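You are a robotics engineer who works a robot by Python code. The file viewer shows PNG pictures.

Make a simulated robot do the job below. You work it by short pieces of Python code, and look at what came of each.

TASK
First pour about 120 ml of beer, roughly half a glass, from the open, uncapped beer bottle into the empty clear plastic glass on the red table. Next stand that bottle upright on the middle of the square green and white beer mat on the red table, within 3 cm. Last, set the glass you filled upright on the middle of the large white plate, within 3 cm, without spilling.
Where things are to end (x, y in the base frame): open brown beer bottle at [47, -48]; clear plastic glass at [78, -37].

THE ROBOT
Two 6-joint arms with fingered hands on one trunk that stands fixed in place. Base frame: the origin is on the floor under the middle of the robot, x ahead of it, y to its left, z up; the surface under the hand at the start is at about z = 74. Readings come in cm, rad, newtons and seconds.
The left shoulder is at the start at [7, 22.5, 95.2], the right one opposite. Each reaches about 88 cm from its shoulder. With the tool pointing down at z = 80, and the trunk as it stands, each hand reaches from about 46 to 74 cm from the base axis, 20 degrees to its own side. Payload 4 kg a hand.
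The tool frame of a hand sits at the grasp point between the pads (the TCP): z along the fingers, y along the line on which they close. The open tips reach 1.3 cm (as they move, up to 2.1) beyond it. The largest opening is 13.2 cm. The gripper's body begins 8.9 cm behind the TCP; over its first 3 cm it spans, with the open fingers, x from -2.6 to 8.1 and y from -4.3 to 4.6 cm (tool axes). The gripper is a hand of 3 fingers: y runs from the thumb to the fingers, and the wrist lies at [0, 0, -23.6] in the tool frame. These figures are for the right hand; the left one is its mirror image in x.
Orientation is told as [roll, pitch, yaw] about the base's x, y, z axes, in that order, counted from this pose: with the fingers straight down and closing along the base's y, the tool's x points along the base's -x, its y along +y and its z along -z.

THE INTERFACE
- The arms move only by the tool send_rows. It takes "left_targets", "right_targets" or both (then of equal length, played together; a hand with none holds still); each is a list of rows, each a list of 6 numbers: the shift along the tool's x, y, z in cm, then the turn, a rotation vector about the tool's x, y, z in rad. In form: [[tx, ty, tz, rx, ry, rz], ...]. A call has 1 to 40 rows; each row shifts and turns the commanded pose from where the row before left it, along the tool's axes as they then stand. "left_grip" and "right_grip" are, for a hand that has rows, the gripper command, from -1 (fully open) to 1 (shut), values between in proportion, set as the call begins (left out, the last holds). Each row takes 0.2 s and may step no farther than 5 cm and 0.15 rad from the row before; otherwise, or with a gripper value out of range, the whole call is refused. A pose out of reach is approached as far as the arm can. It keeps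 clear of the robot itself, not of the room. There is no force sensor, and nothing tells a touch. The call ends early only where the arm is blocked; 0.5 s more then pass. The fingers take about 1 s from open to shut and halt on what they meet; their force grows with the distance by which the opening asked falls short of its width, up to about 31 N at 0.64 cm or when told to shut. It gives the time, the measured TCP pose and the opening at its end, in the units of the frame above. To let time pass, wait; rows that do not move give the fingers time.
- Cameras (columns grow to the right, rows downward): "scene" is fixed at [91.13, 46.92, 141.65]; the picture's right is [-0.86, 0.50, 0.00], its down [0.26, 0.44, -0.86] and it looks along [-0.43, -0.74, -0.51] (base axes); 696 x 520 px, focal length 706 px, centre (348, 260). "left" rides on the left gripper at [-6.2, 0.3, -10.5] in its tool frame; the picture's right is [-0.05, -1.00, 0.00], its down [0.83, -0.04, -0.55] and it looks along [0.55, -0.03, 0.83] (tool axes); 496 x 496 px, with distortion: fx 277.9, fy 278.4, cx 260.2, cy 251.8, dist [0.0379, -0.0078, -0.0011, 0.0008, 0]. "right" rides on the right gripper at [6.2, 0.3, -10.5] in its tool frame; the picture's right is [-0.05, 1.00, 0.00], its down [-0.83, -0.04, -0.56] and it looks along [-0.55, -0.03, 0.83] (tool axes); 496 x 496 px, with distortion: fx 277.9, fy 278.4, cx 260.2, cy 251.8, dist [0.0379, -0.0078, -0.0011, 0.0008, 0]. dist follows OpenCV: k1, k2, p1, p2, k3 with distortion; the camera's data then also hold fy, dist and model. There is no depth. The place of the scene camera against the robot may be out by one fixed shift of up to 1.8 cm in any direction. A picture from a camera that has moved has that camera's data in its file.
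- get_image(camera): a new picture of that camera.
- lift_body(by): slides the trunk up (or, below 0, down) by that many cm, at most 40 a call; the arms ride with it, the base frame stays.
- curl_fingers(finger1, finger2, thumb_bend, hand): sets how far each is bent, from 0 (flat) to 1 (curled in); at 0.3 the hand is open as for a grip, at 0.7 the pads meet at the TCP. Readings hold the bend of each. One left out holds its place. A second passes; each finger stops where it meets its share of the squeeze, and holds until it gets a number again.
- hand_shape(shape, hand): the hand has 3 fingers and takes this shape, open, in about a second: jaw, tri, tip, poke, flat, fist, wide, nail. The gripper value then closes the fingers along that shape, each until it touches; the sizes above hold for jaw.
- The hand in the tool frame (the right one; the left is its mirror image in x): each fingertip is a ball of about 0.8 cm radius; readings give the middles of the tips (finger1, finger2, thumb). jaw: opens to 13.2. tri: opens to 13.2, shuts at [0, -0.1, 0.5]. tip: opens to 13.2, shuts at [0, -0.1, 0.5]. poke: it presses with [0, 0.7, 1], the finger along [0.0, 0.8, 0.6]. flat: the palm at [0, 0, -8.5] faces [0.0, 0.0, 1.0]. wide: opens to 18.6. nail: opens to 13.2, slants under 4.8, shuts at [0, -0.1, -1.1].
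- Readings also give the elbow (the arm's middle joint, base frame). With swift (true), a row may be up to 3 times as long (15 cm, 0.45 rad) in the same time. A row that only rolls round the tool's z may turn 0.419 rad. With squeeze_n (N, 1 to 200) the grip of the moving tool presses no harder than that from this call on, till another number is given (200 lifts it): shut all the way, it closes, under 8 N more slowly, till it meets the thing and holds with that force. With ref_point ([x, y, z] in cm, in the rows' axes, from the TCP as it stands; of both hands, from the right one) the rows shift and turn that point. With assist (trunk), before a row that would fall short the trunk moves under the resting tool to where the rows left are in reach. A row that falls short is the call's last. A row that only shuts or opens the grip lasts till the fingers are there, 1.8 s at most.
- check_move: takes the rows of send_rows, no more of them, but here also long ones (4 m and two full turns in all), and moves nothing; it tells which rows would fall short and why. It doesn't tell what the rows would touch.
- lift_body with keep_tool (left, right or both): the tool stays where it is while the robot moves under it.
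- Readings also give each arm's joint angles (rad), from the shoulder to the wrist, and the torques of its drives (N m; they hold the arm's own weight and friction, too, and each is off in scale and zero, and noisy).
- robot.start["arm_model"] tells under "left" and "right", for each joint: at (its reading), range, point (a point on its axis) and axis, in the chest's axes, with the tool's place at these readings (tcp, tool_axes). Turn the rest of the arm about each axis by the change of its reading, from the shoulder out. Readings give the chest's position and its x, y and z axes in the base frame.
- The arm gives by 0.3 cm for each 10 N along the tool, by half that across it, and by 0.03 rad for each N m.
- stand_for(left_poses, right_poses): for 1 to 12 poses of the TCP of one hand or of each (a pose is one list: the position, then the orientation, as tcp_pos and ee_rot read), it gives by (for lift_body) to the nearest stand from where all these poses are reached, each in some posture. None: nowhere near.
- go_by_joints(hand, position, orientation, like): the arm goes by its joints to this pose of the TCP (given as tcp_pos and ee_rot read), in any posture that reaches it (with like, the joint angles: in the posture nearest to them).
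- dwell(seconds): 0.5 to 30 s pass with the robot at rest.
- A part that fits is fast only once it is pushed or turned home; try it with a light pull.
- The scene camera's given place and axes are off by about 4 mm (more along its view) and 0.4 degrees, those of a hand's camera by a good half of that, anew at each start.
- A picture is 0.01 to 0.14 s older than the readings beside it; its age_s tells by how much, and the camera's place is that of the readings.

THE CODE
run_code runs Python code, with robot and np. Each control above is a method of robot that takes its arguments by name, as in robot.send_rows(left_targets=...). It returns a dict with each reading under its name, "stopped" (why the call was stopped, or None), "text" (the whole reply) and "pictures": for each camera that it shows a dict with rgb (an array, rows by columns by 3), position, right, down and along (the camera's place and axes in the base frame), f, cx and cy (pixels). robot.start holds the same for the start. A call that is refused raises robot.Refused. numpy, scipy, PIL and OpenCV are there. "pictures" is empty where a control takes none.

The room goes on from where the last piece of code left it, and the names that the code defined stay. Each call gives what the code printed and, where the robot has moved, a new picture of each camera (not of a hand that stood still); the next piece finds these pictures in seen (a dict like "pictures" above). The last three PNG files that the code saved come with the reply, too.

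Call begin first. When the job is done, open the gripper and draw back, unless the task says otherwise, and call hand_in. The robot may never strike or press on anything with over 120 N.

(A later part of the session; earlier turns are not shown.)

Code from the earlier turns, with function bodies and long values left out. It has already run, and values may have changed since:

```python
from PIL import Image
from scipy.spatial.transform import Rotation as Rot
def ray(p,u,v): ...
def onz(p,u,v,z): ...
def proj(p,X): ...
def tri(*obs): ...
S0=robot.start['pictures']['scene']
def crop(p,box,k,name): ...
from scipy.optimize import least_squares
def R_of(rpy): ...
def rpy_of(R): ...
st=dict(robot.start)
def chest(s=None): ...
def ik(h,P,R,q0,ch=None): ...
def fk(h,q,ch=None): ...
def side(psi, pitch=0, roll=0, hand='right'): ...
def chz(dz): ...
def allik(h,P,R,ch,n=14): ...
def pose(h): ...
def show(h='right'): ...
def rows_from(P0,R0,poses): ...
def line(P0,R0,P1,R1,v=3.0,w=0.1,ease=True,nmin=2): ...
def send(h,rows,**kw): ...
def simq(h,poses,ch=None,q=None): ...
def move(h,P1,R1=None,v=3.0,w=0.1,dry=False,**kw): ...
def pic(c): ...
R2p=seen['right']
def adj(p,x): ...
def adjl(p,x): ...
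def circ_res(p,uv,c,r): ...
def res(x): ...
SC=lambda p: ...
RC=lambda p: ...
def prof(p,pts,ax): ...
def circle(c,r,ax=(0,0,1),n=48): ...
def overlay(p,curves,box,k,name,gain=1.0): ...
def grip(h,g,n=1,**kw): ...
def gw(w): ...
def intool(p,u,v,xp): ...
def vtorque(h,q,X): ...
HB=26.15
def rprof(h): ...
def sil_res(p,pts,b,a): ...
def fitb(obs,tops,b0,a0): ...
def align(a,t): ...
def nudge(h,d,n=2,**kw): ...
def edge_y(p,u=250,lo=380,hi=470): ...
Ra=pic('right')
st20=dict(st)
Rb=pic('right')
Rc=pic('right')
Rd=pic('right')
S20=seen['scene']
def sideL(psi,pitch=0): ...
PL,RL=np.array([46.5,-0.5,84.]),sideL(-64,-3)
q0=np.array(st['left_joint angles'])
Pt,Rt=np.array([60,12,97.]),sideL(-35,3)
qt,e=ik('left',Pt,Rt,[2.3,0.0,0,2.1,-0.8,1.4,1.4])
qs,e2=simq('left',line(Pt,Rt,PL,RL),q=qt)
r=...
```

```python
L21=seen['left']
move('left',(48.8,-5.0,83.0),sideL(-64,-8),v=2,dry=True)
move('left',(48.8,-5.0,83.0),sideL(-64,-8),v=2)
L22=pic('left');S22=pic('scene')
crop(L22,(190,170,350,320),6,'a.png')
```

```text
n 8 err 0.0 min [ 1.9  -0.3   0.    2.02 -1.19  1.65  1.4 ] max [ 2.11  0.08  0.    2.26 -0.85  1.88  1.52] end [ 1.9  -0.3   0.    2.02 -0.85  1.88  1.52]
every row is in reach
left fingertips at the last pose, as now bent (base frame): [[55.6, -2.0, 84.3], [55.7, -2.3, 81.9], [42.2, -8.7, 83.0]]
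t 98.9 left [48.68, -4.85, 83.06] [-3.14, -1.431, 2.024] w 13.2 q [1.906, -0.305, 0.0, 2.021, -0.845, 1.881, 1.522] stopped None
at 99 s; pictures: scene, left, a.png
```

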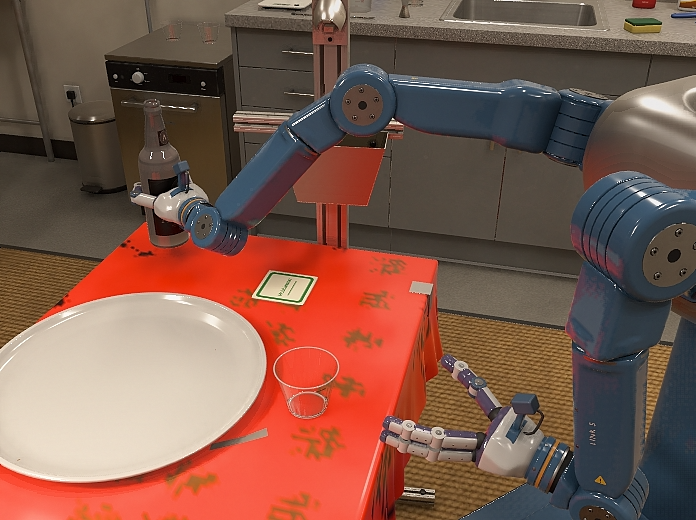

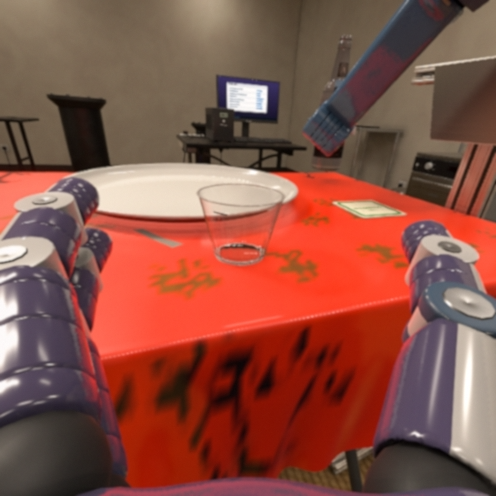

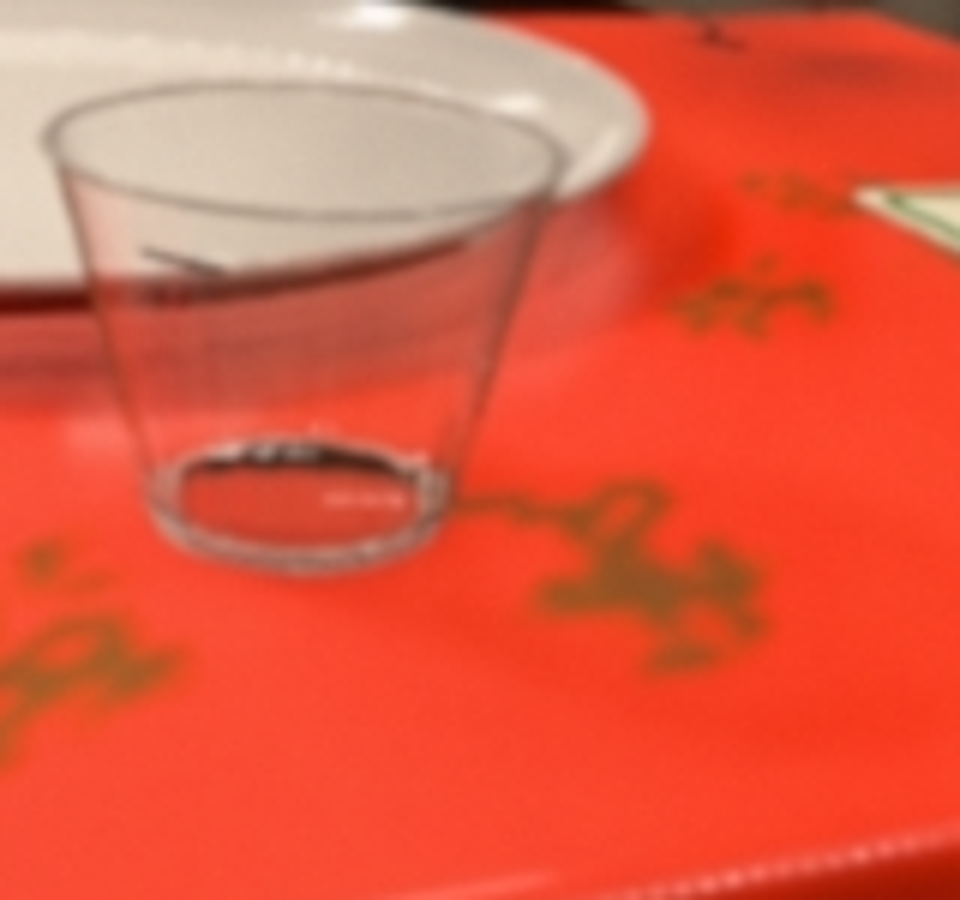

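```python
r=robot.dwell(seconds=2);st.update(r)
L23=pic('left');S23=pic('scene')
print(np.abs(S23['rgb'][335:430,260:400].astype(int)-S22['rgb'][335:430,260:400]).mean(),np.abs(S23['rgb'][335:430,260:400].astype(int)-S20['rgb'][335:430,260:400]).mean())
crop(L23,(185,170,295,280),9,'a.png');crop(S23,(255,330,365,440),9,'b.png')
d=np.abs(S23['rgb'].astype(int)-S0['rgb']).sum(2);Image.fromarray(np.clip(d*2,0,255).astype(np.uint8)).save('c.png')
```

```text
0.9860902255639098 12.847468671679199
at 101 s; pictures: scene, a.png, b.png, c.png
```

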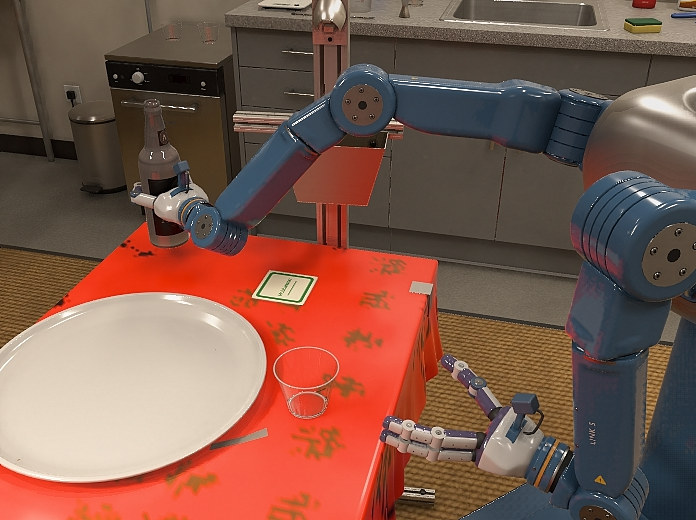

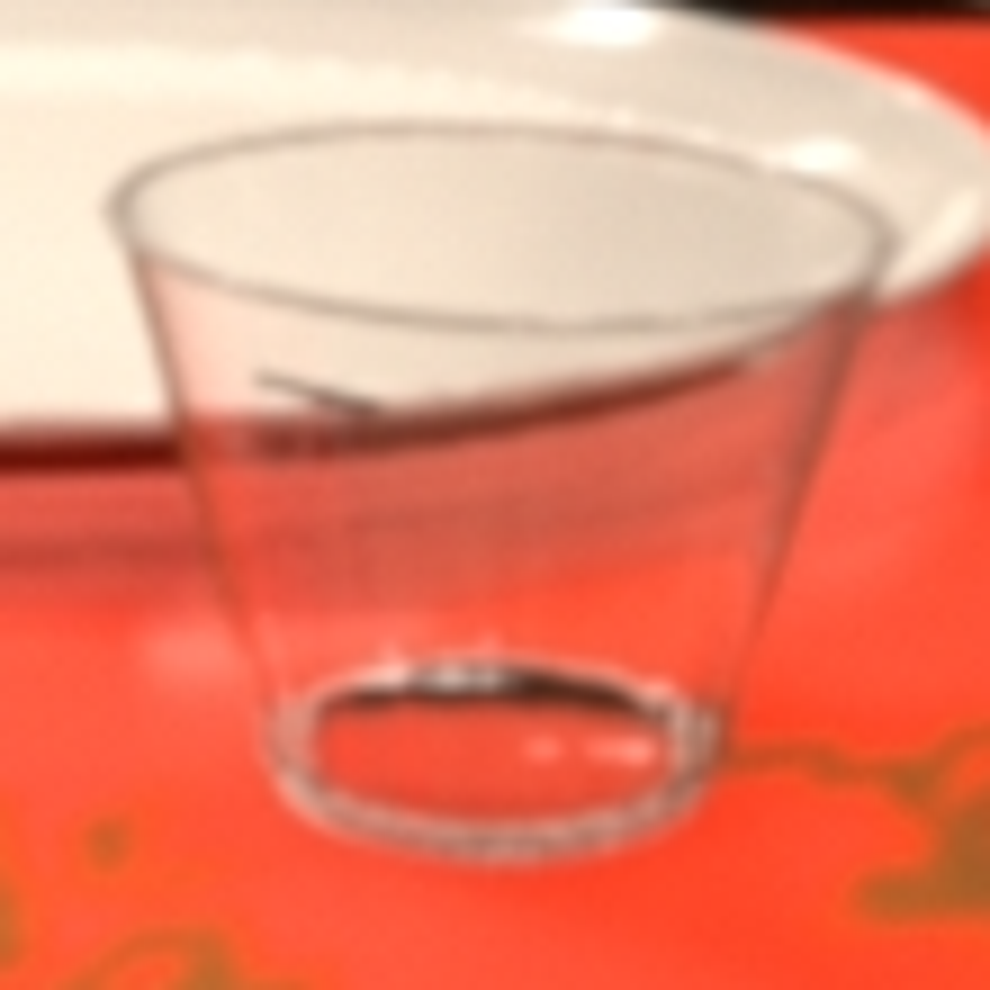

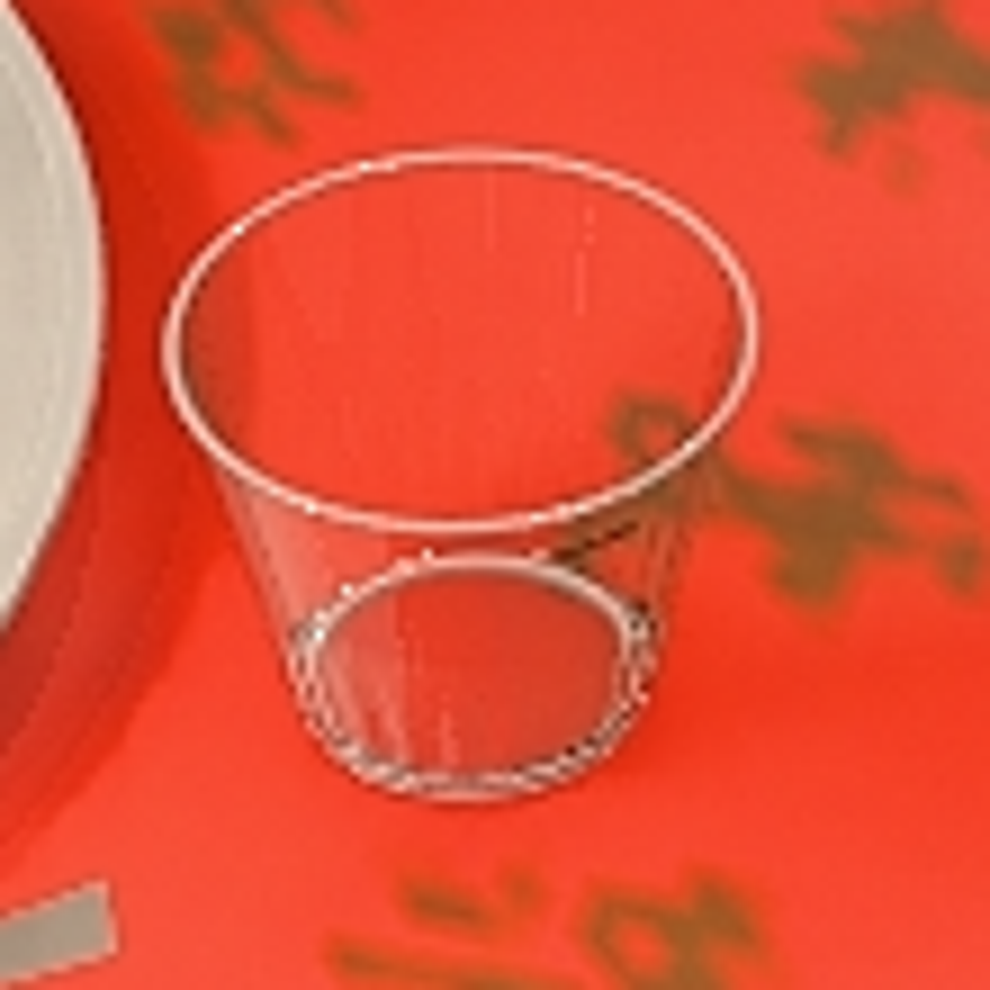

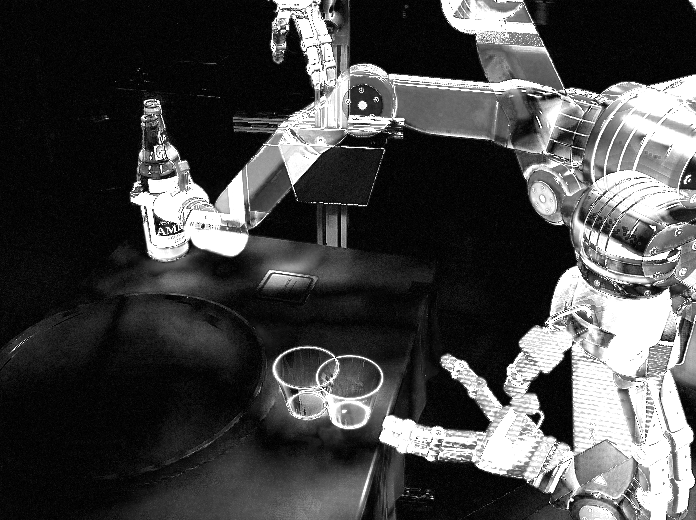

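```python
rimS=np.array([(172,350),(470,155),(751,330),(450,527),(240,228),(365,167),(650,197),(230,465),(310,508),(600,503),(700,435)])/9+[255,330]
rimL=np.array([(118,212),(440,125),(886,242),(560,328),(250,143),(700,155),(300,299),(760,313),(170,260),(830,293)])/9+[185,170]
wallL=np.array([(150,290),(185,430),(225,590),(262,730),(858,330),(810,480),(768,610),(728,745)])/9+[185,170]
botL=np.array([(505,868),(400,853),(620,852)])/9+[185,170]
botS=np.array([(460,800),(380,785),(560,783)])/9+[255,330]
def cres_px(p,uv,c,r):
    C=proj(p,circle(c,r,n=720));out=[];cen=proj(p,c)[0]
    for q in uv:
        i=np.argmin(np.linalg.norm(C-q,axis=1));t=C[(i+1)%720]-C[i-1];n=np.array([t[1],-t[0]])/np.linalg.norm(t);out.append((q-C[i])@n)
    return np.array(out)
def res(x):
    Lc=adjl(L23,x[7:13]);S=SC(S23);c=x[:2];zt,rt,zb,rb,rw=x[2:7]
    w=[]
    for u,v in wallL:
        z,r_=prof(Lc,[(u,v)],c)[0];w.append(abs(r_)-(rb+(rw-rb)*(z-zb)/(zt-zb)))
    return np.r_[cres_px(S,rimS,np.r_[c,zt],rt)/0.4,cres_px(Lc,rimL,np.r_[c,zt],rt)/0.4,np.array(w)/0.05,cres_px(Lc,botL,np.r_[c,zb],rb)/0.6,cres_px(S,botS,np.r_[c,zb],rb)/0.6,x[7:10]/0.3,x[10:13]/0.006,(zt-81.23)/0.1]
o=least_squares(res,np.r_[57.5,-19.5,81.2,4.34,74.4,2.7,4.3,np.zeros(6)],diff_step=1e-4,x_scale=[1]*10+[.01]*3);print(np.round(o.x,3).tolist());print(o.fun)
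G=o.x[:2].copy();XL=o.x[7:13].copy();LC=lambda p:adjl(p,XL)
pl=np.array([(533,720),(500,640),(400,596),(300,586),(150,610),(50,660),(480,835),(400,905),(300,948),(170,965),(50,948)])/2
plR=np.array([(190,165),(120,185),(270,190),(306,260),(290,305),(200,340),(140,322)])
o3=least_squares(lambda y:np.r_[circ_res(SC(S0),pl,y[:3],y[3]),circ_res(RC(R2p),plR,y[:3],y[3])],[78,-37,76.5,19]);print('plate',o3.x,o3.fun)
```

```text
[57.376, -19.576, 81.215, 4.289, 74.444, 2.762, 4.19, 0.062, -0.321, 0.005, 0.002, 0.003, -0.004]
[ 0.43 -0.31 -0.49  0.   -0.04 -0.7   0.29 -0.76 -0.83 -1.    0.44 -0.04 -1.27  1.6  -0.53 -0.28  0.76  0.62 -0.48  0.47  0.2  -0.46 -0.18  0.13
 -0.08  0.39  0.22 -0.04  0.53 -0.74 -0.03 -0.5   0.87  0.82  0.58  0.21 -1.07  0.02  0.36  0.47 -0.69 -0.15]
plate [ 77.75 -36.96  76.68  20.35] [-0.09  0.36 -0.17 -0.09  0.47  0.1  -0.22  0.36  0.4  -0.02 -0.23 -0.21 -0.53  0.49 -0.15 -0.43 -0.02 -0.02]
at 101 s; pictures: none, as the robot has not moved
```

```python
hh=np.arange(0.8,HB,0.05)+0.025;ri=np.minimum(rprof(hh)-0.3,np.interp(hh,[0,18,24,26.2],[9,9,1.0,0.9]))
def vol_upto(h): return np.pi*(ri[hh<h]**2).sum()*0.05
def retained(th):
    th=np.radians(th);y=-0.9+(HB-hh)/np.tan(th) # surface offset from the axis
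    s=np.clip(y/ri,-1,1);return (ri**2*(np.pi/2+np.arcsin(s)+s*np.sqrt(1-s*s))).sum()*0.05
print('cap',vol_upto(HB),'fill',vol_upto(18.3))
for th in(50,55,60,62,64,66,68,70,72,74,76,78,80,82,84):print(th,round(vol_upto(18.3)-retained(th)),'lip above base edge',round(HB*np.cos(np.radians(th))+2.4*np.sin(np.radians(th)),1))
def gvol(z,z0=74.75,r0=2.72,k=0.2123):
    r=r0+k*(z-z0);return np.pi/(3*k)*(r**3-r0**3)
print([(z,round(gvol(z))) for z in(76,77,78,78.3,78.6,79,81.25)])
```

```text
cap 676.8892705229688 fill 627.8871549691387
50 -46 lip above base edge 18.6
55 -45 lip above base edge 17.0
60 -44 lip above base edge 15.2
62 -43 lip above base edge 14.4
64 -43 lip above base edge 13.6
66 -41 lip above base edge 12.8
68 -40 lip above base edge 12.0
70 -34 lip above base edge 11.2
72 -25 lip above base edge 10.4
74 -12 lip above base edge 9.5
76 7 lip above base edge 8.7
78 34 lip above base edge 7.8
80 75 lip above base edge 6.9
82 132 lip above base edge 6.0
84 198 lip above base edge 5.1
[(76, 32), (77, 62), (78, 96), (78.3, 107), (78.6, 119), (79, 135), (81.25, 241)]
at 101 s; pictures: none, as the robot has not moved
```

```python
P4,R4=np.array(st20['right_tcp_pos']),R_of(st20['right_ee_rot'])
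bl=np.array([-10.05,0,-4.9]);al=np.array([1,0,0.03]);al/=np.linalg.norm(al)
PP=-14
def bottle_pose(th,psi=PP,spin=0):
    # tool rotation that gives the bottle a tilt th to the left of heading psi
    Rb=side(psi,0,th);Rb=Rb@Rot.from_rotvec([np.radians(spin),0,0]).as_matrix()
    return Rb@align(al,np.array([1.,0,0]))
uu=np.array([-np.sin(np.radians(PP)),np.cos(np.radians(PP)),0])
def pour_pose(th,back=1.5,zg=None,spin=0):
    R=bottle_pose(th,PP,spin);t=np.radians(max(th,65))
    zg=np.interp(th,[0,35,60,72,90],[89,89,85.5,83.7,83.7]) if zg is None else zg
    g=np.r_[G,0]-uu*(back+16.1*np.sin(t)+1.1*np.cos(t));g[2]=zg
    return g-R@(bl+10.05*al),R
P0,Rr=pose('right')
ps=line(P0,Rr,P0+[0,0,3],Rr,v=1.5);ps+=line(*ps[-1],*pour_pose(0),v=2.2,w=0.07)
qs,e=simq('right',ps);print(len(ps),e,qs.min(0),qs.max(0))
qs2,e2=simq('right',[pour_pose(t) for t in range(0,90,5)],q=qs[-1]);print(e2,qs2.min(0),qs2.max(0))
for (P,R),q in list(zip(ps,qs))[::4]:
    pts=fk('right',q)[2];print(P+R@bl,pts[3],pts[5])
```

```text
31 2.4465462897180325e-10 [ 1.86  0.6   0.    1.08 -0.31  1.22  0.91] [2.28 0.76 0.   2.3  0.85 1.66 1.14]
5.417415891057378e-13 [ 2.07  0.61  0.    2.2  -0.38  1.63 -0.27] [ 2.26  0.71  0.    2.3  -0.31  1.71  1.14]
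[ 60.12 -69.72  77.7 ] [ 33.62 -40.94 109.45] [ 56.73 -50.91  87.  ]
[ 60.09 -69.6   80.26] [ 32.77 -41.49 111.59] [ 56.63 -50.8   89.56]
[ 59.45 -66.73  80.15] [ 31.66 -42.08 113.71] [ 54.3  -48.33  89.46]
[ 58.11 -60.76  79.93] [ 29.54 -43.25 116.3 ] [ 49.54 -43.69  89.27]
[ 56.46 -53.12  79.64] [ 27.59 -44.47 117.6 ] [ 43.9  -38.76  89.02]
[ 54.96 -45.51  79.35] [ 26.93 -44.91 117.88] [ 39.15 -34.88  88.77]
[ 53.93 -39.44  79.1 ] [ 27.62 -44.18 118.05] [ 36.24 -32.4   88.56]
[ 53.43 -36.08  78.97] [ 28.5  -43.18 118.25] [ 35.04 -31.19  88.45]
at 101 s; pictures: none, as the robot has not moved
```

```python
rows=rows_from(P0,Rr,ps);print(robot.check_move(right_targets=rows)['text'])
send('right',rows);show()
Ra=pic('right');print(edge_y(Ra,lo=260,hi=440),st['right_bend'])
La=pic('left');Sa=pic('scene')
P,R=pose('right');b=P+R@bl;a=R@al
cv=[circle(b+h*a,rprof(h),a,24) for h in(0.3,15,26.15)]+[circle(np.r_[G,81.22],4.3)]
overlay(SC(Sa),cv,(200,150,400,440),4,'a.png',1.2);overlay(LC(La),cv,(180,0,440,280),4,'b.png',1.2)
```

```text
every row is in reach
right fingertips at the last pose, as now bent (base frame): [[56.9, -37.4, 90.4], [57.0, -37.4, 88.0], [57.2, -35.5, 89.2]]
t 108.1 right [57.83, -36.82, 89.17] [-2.924, 1.539, -0.028] w 0.74 q [2.253, 0.689, 0.0, 2.299, -0.319, 1.651, 1.138] stopped None
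326.2518337408313 [0.73, 0.74, 0.61]
at 108 s; pictures: scene, right, a.png, b.png
```

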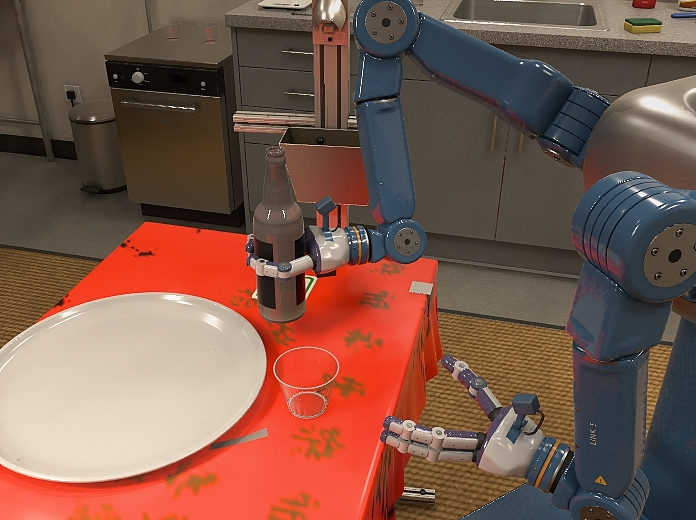

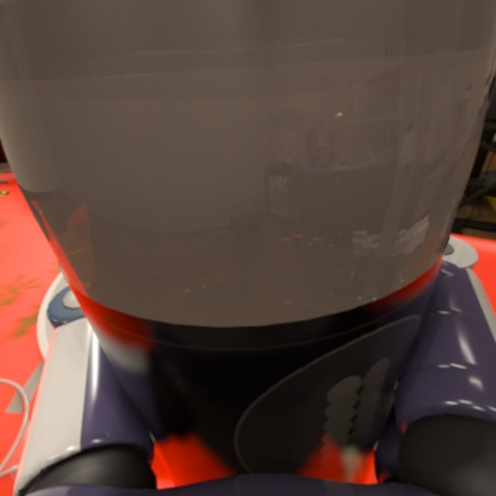

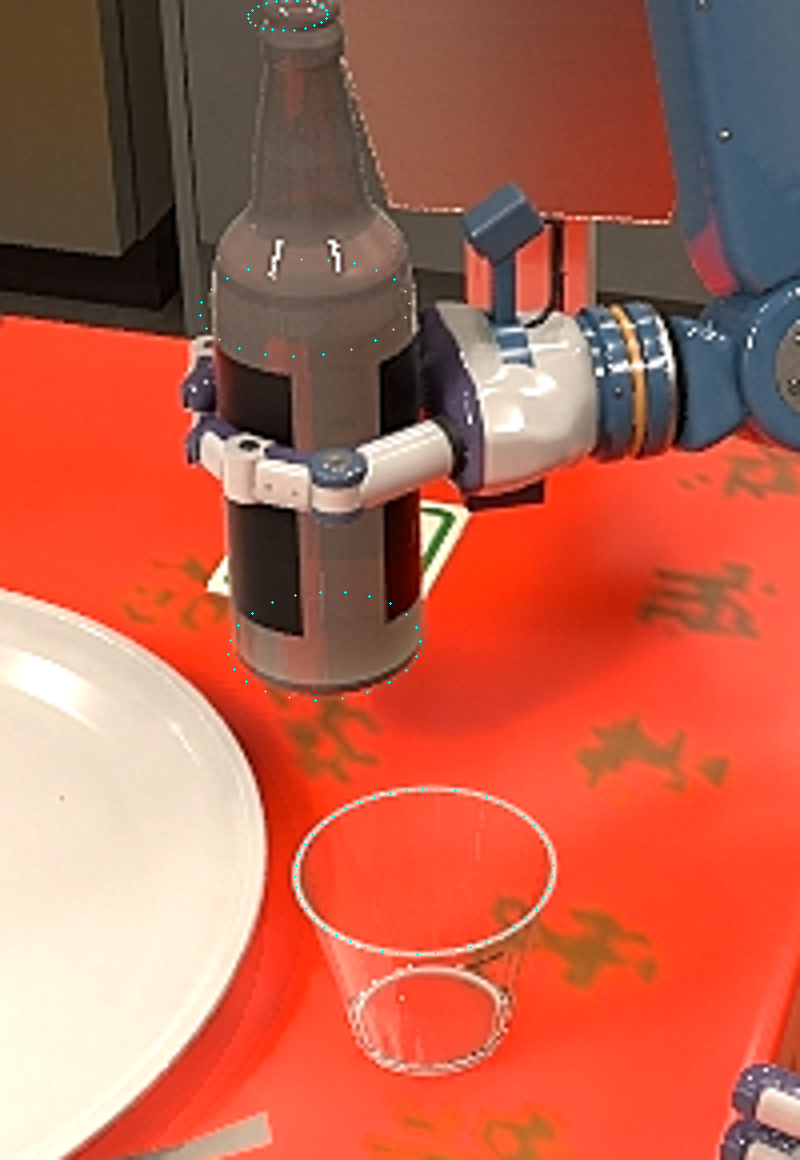

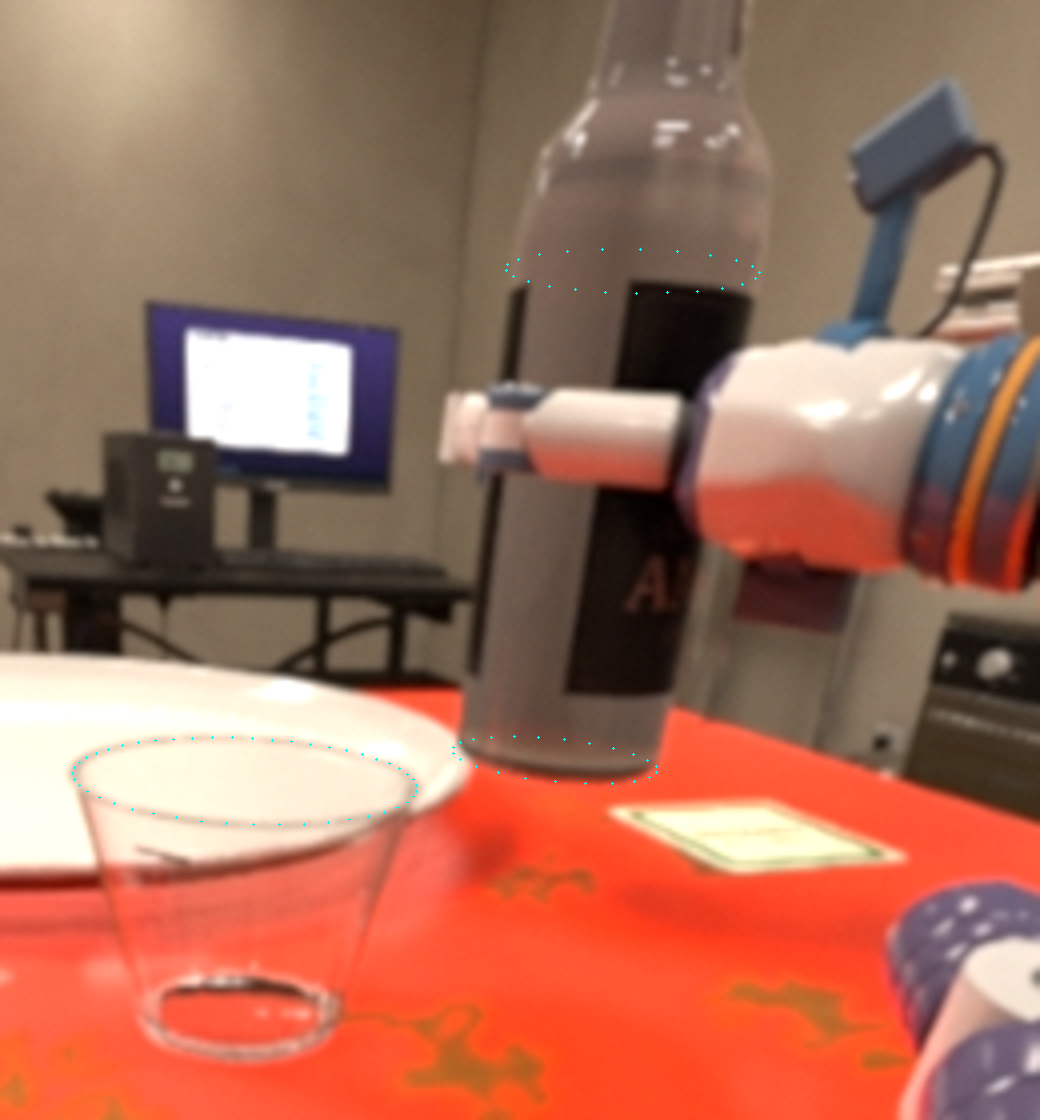

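```python
TH=0
def tilt(th1,n=None,back=1.5,ease=True,fromcmd=True):
    global TH
    n=n or max(2,int(abs(th1-TH)/2.5))
    s=np.arange(1,n+1)/n
    if ease: s=(1-np.cos(np.pi*s))/2
    P0,R0_=pour_pose(TH,back) if fromcmd else pose('right')
    ps=[pour_pose(TH+(th1-TH)*x,back) for x in s]
    ok=send('right',rows_from(P0,R0_,ps));TH=th1;return ok
def bstate():
    P,R=pose('right');b=P+R@bl;a=R@al;m=b+HB*a
    dn=np.array([0,0,-1.]);dn=dn-a*(dn@a);dn/=np.linalg.norm(dn)
    return b,a,m,m+1.1*dn,np.degrees(np.arccos(a[2]))
tilt(55,n=26,fromcmd=False);show()
Ra=pic('right');print(edge_y(Ra,lo=260,hi=440),st['right_bend'],st['right_joint torques'])
La=pic('left');Sa=pic('scene')
b,a,m,lip,th=bstate();print(b,m,lip,th)
cv=[circle(b+h*a,rprof(h),a,24) for h in(0.3,15,26.15)]+[circle(np.r_[G,81.22],4.3)]
overlay(SC(Sa),cv,(230,220,390,430),5,'a.png',1.2);overlay(LC(La),cv,(180,20,440,280),4,'b.png',1.2)
```

```text
t 113.5 right [57.89, -36.67, 86.35] [1.588, 0.612, -1.786] w 0.74 q [2.157, 0.649, 0.0, 2.25, -0.333, 1.672, 0.23] stopped None
326.7768052516411 [0.73, 0.74, 0.61] [18.09, -1.88, -1.3, -1.89, -0.65, 2.59, -0.58]
[ 51.36 -43.61  80.51] [ 56.69 -22.89  95.53] [ 56.85 -22.27  94.63] 54.92351090395333
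at 114 s; pictures: scene, right, a.png, b.png
```

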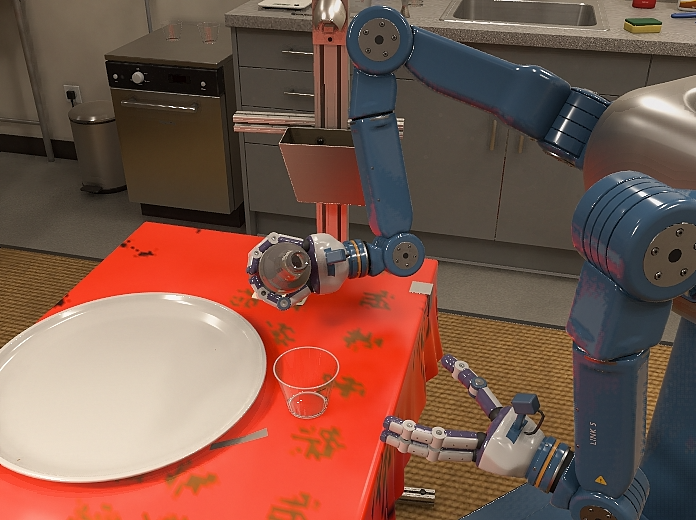

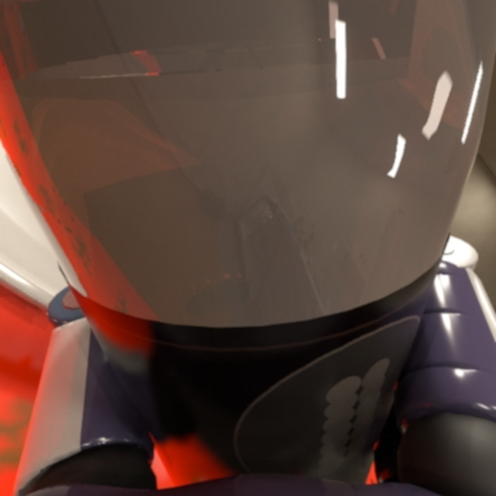

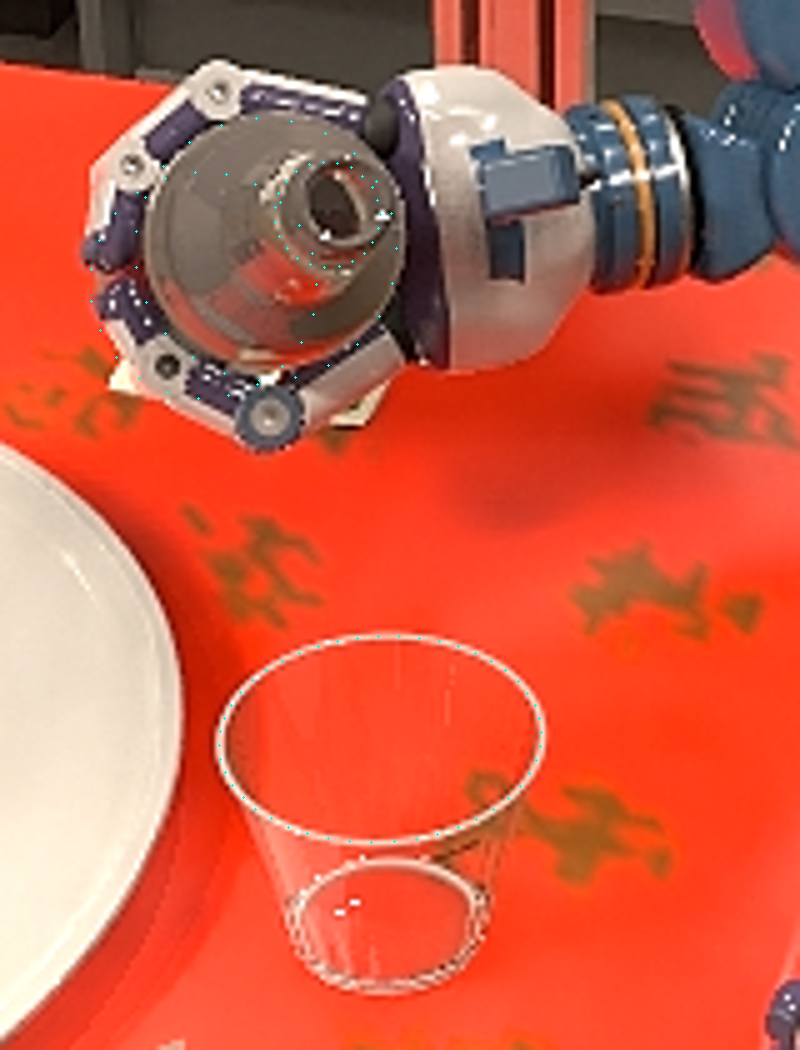

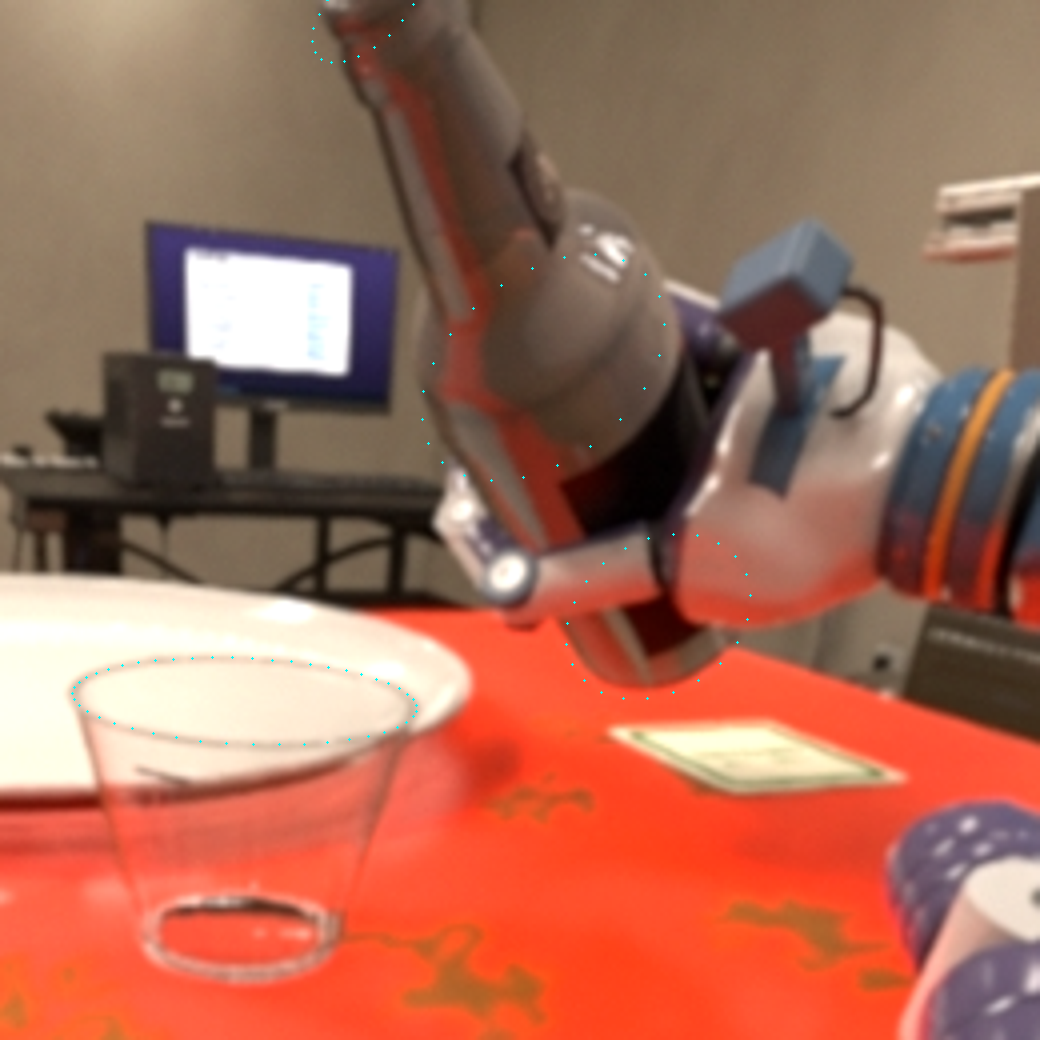

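```python
tilt(65,n=8);show()
Ra=pic('right');print(edge_y(Ra,lo=260,hi=440),st['right_bend'])
La=pic('left');Sa=pic('scene')
b,a,m,lip,th=bstate();print(b,m,lip,th)
cv=[circle(b+h*a,rprof(h),a,24) for h in(0.3,15,26.15)]+[circle(np.r_[G,81.22],4.3)]
overlay(SC(Sa),cv,(240,240,360,430),6,'a.png',1.2);overlay(LC(La),cv,(180,20,440,280),4,'b.png',1.2)
```

```text
t 115.3 right [57.82, -36.67, 84.98] [1.579, 0.438, -1.787] w 0.74 q [2.107, 0.623, 0.0, 2.227, -0.33, 1.693, 0.089] stopped None
326.77770083102496 [0.73, 0.74, 0.61]
[ 51.09 -44.49  80.68] [ 56.93 -21.54  91.77] [ 57.04 -21.09  90.78] 64.90242108146515
at 115 s; pictures: scene, right, a.png, b.png
```

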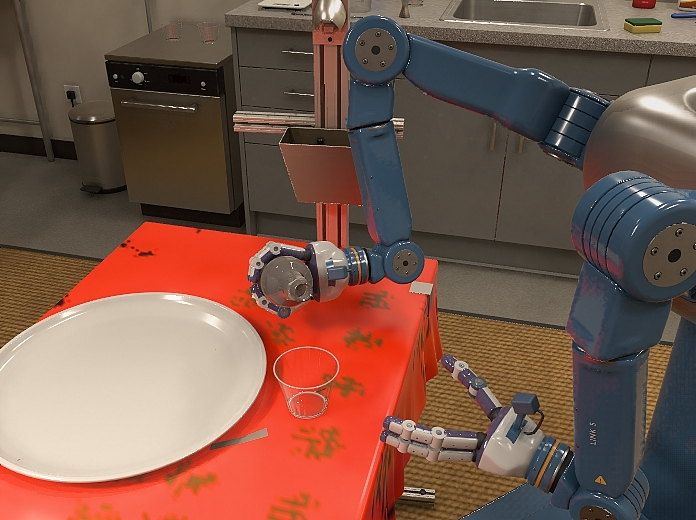

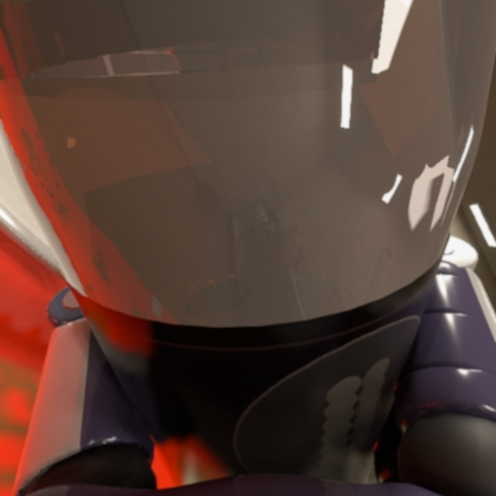

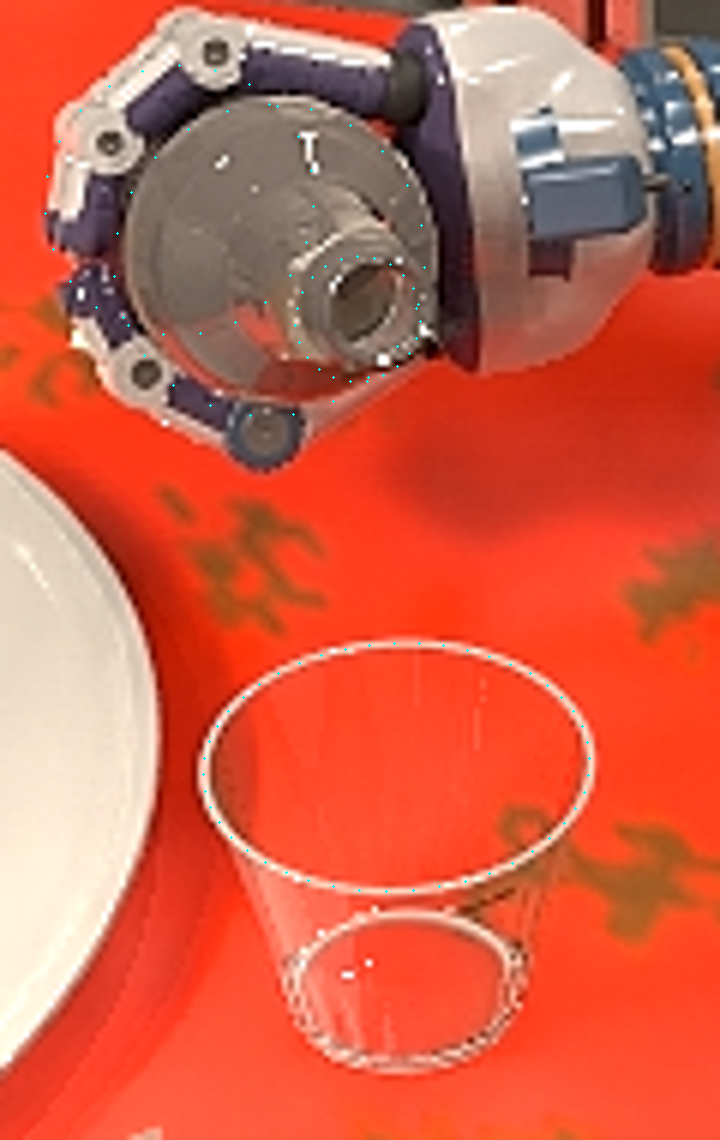

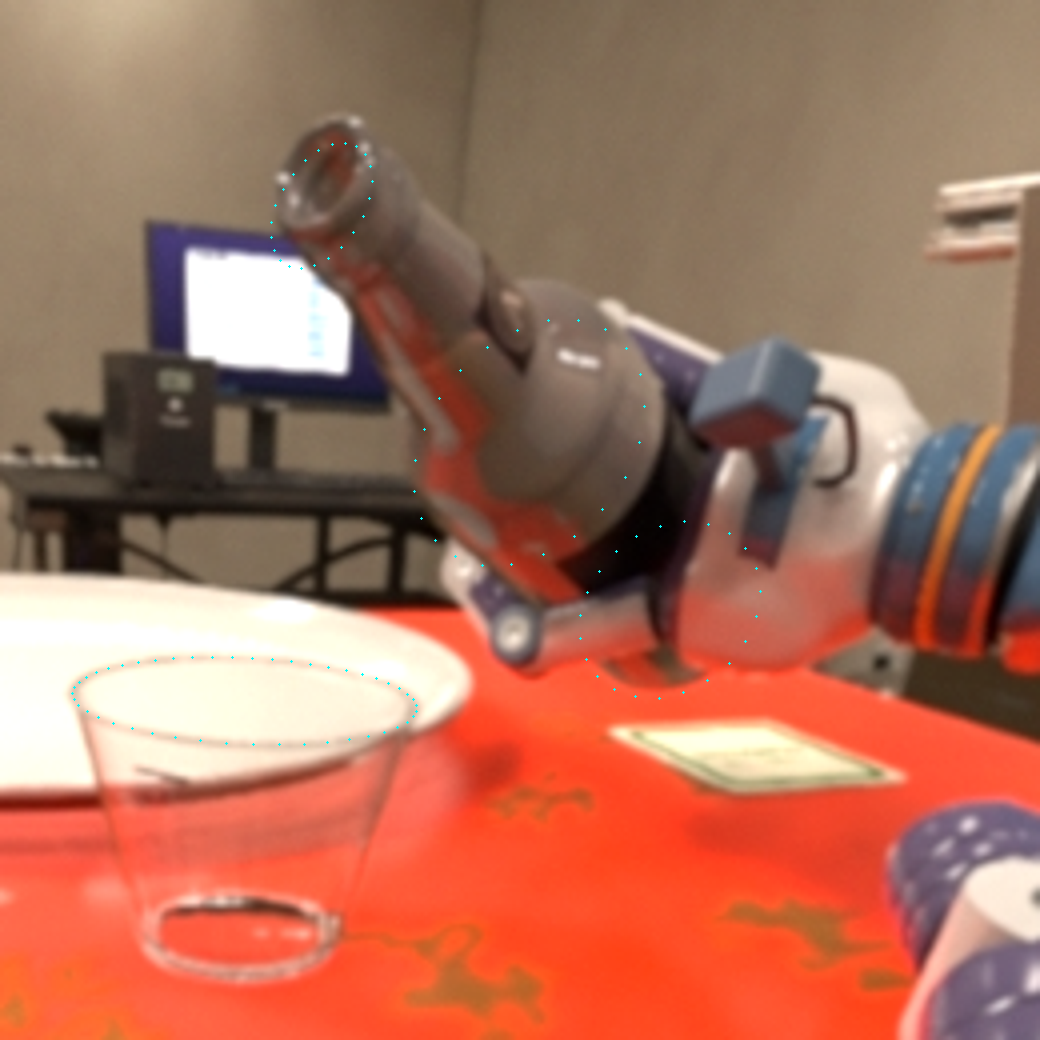

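```python
M,e=tri((SC(Sa),300.3,290.3),(LC(La),260.5,63.5));print('mouth',M,e,'model',m,'rel glass (along,across)',(M[:2]-G)@uu[:2],(M[:2]-G)@[uu[1],-uu[0]])
def look(tag=''):
    global La,Sa
    La=pic('left');Sa=pic('scene')
    A=Image.fromarray(La['rgb']).crop((185,70,305,275)).resize((600,1025),Image.BICUBIC)
    B=Image.fromarray(Sa['rgb']).crop((260,280,350,430)).resize((615,1025),Image.BICUBIC)
    im=Image.new('RGB',(1215,1025));im.paste(A,(0,0));im.paste(B,(600,0));im.save(f'look{tag}.png')
    b,a,m,lip,th=bstate();print('t',st['clock'],'cmd',TH,'th',round(th,2),'lip',lip,'base',b)
tilt(69,n=4);r=robot.dwell(seconds=0.7);st.update(r);look('1')
tilt(72,n=4);r=robot.dwell(seconds=0.7);st.update(r);look('2')
```

```text
mouth [ 56.88 -21.4   92.32] [0.03, 0.03] model [ 56.93 -21.54  91.77] rel glass (along,across) -1.8906364073460606 -0.03970145664552775
t 117.1 cmd 69 th 68.97 lip [ 56.99 -21.07  89.1 ] base [ 50.99 -45.13  80.74]
t 119.0 cmd 72 th 71.89 lip [ 57.   -21.06  87.73] base [ 50.94 -45.52  80.65]
at 119 s; pictures: scene, right, look1.png, look2.png
```

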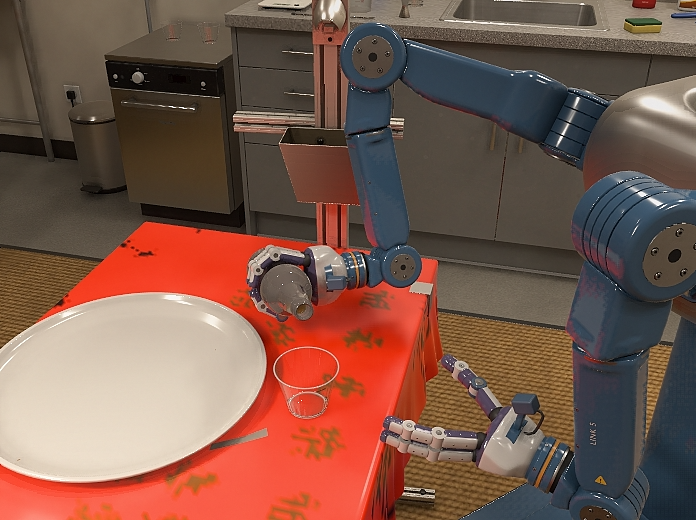

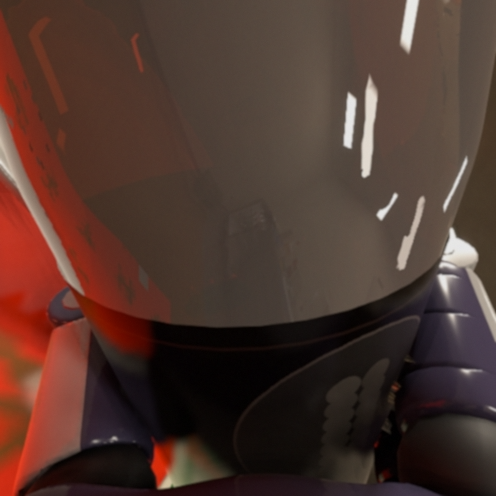

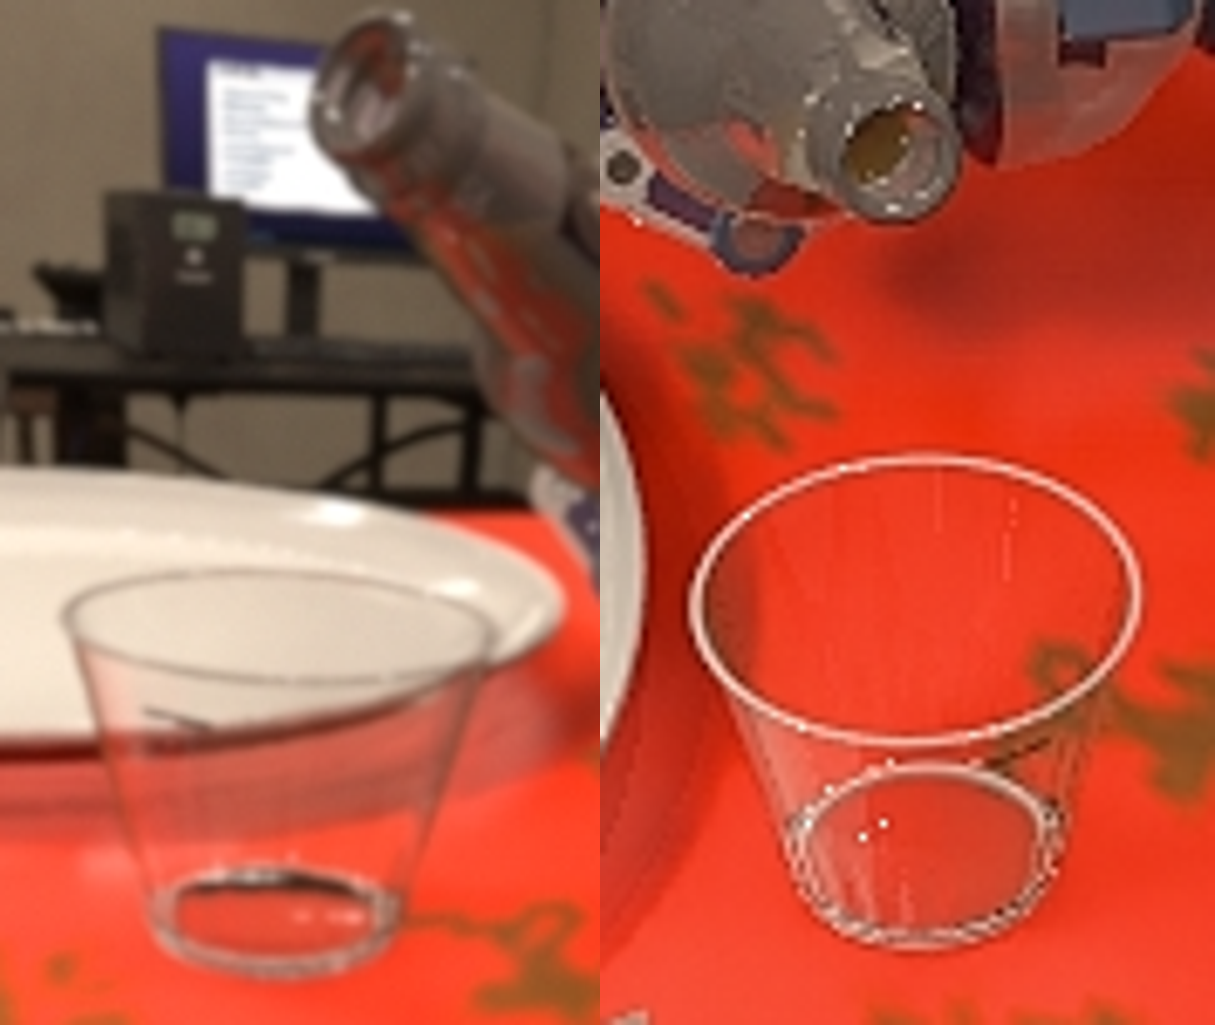

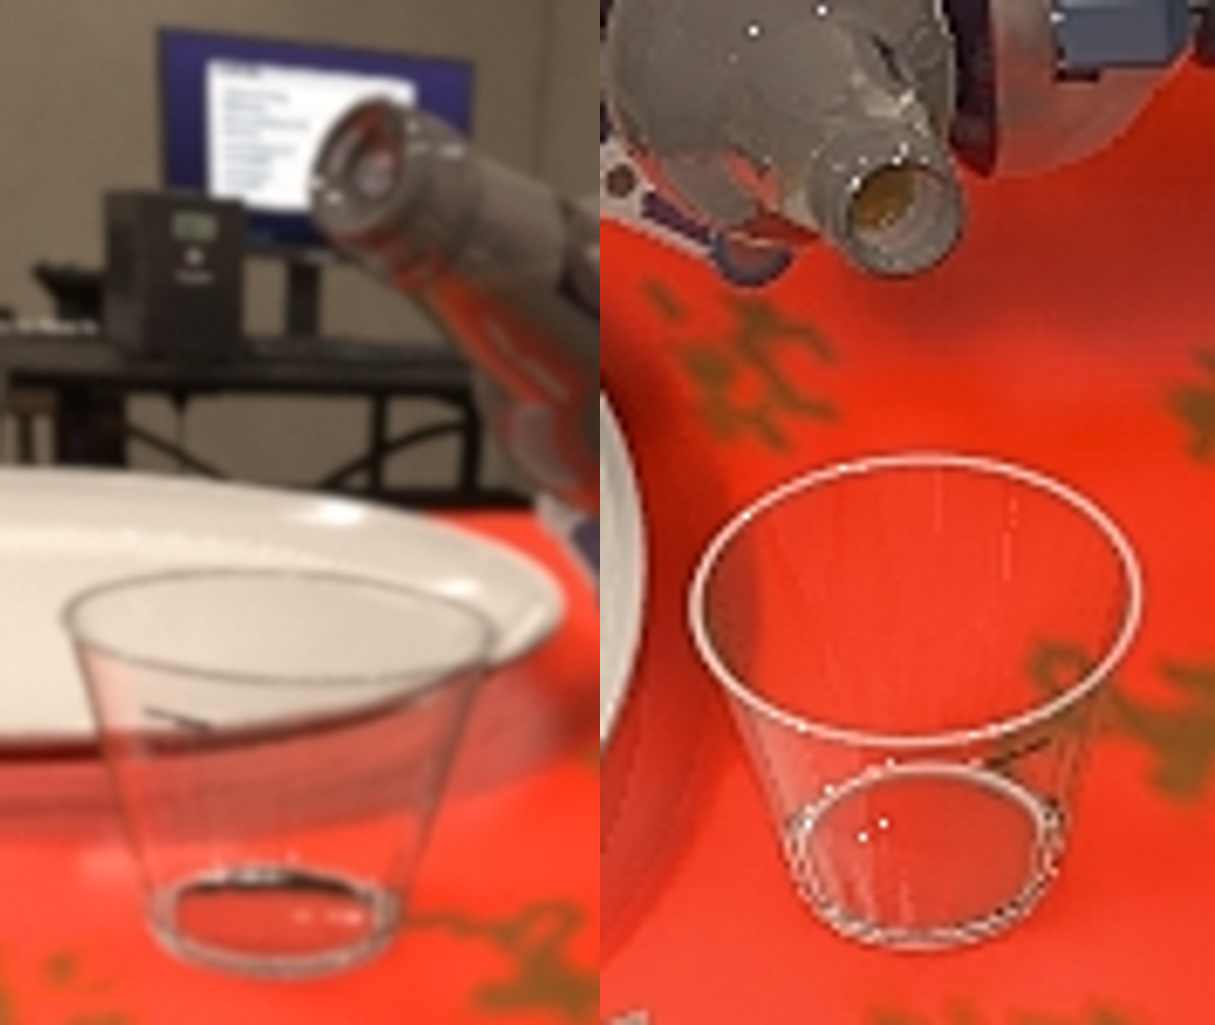

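```python
nudge('right',[0,0,-1.0],n=4)
tilt(74,n=4);r=robot.dwell(seconds=0.5);st.update(r);look('1')
tilt(76,n=4);r=robot.dwell(seconds=0.5);st.update(r);look('2');print(st['right_joint torques'])
```

```text
t 121.8 cmd 74 th 73.73 lip [ 57.12 -21.06  86.23] base [ 50.87 -45.69  79.96]
t 123.5 cmd 76 th 76.02 lip [ 57.03 -20.97  85.62] base [ 50.81 -45.84  80.37]
[18.46, -0.95, -1.21, -1.14, -0.62, 2.6, -0.49]
at 124 s; pictures: scene, right, look1.png, look2.png
```

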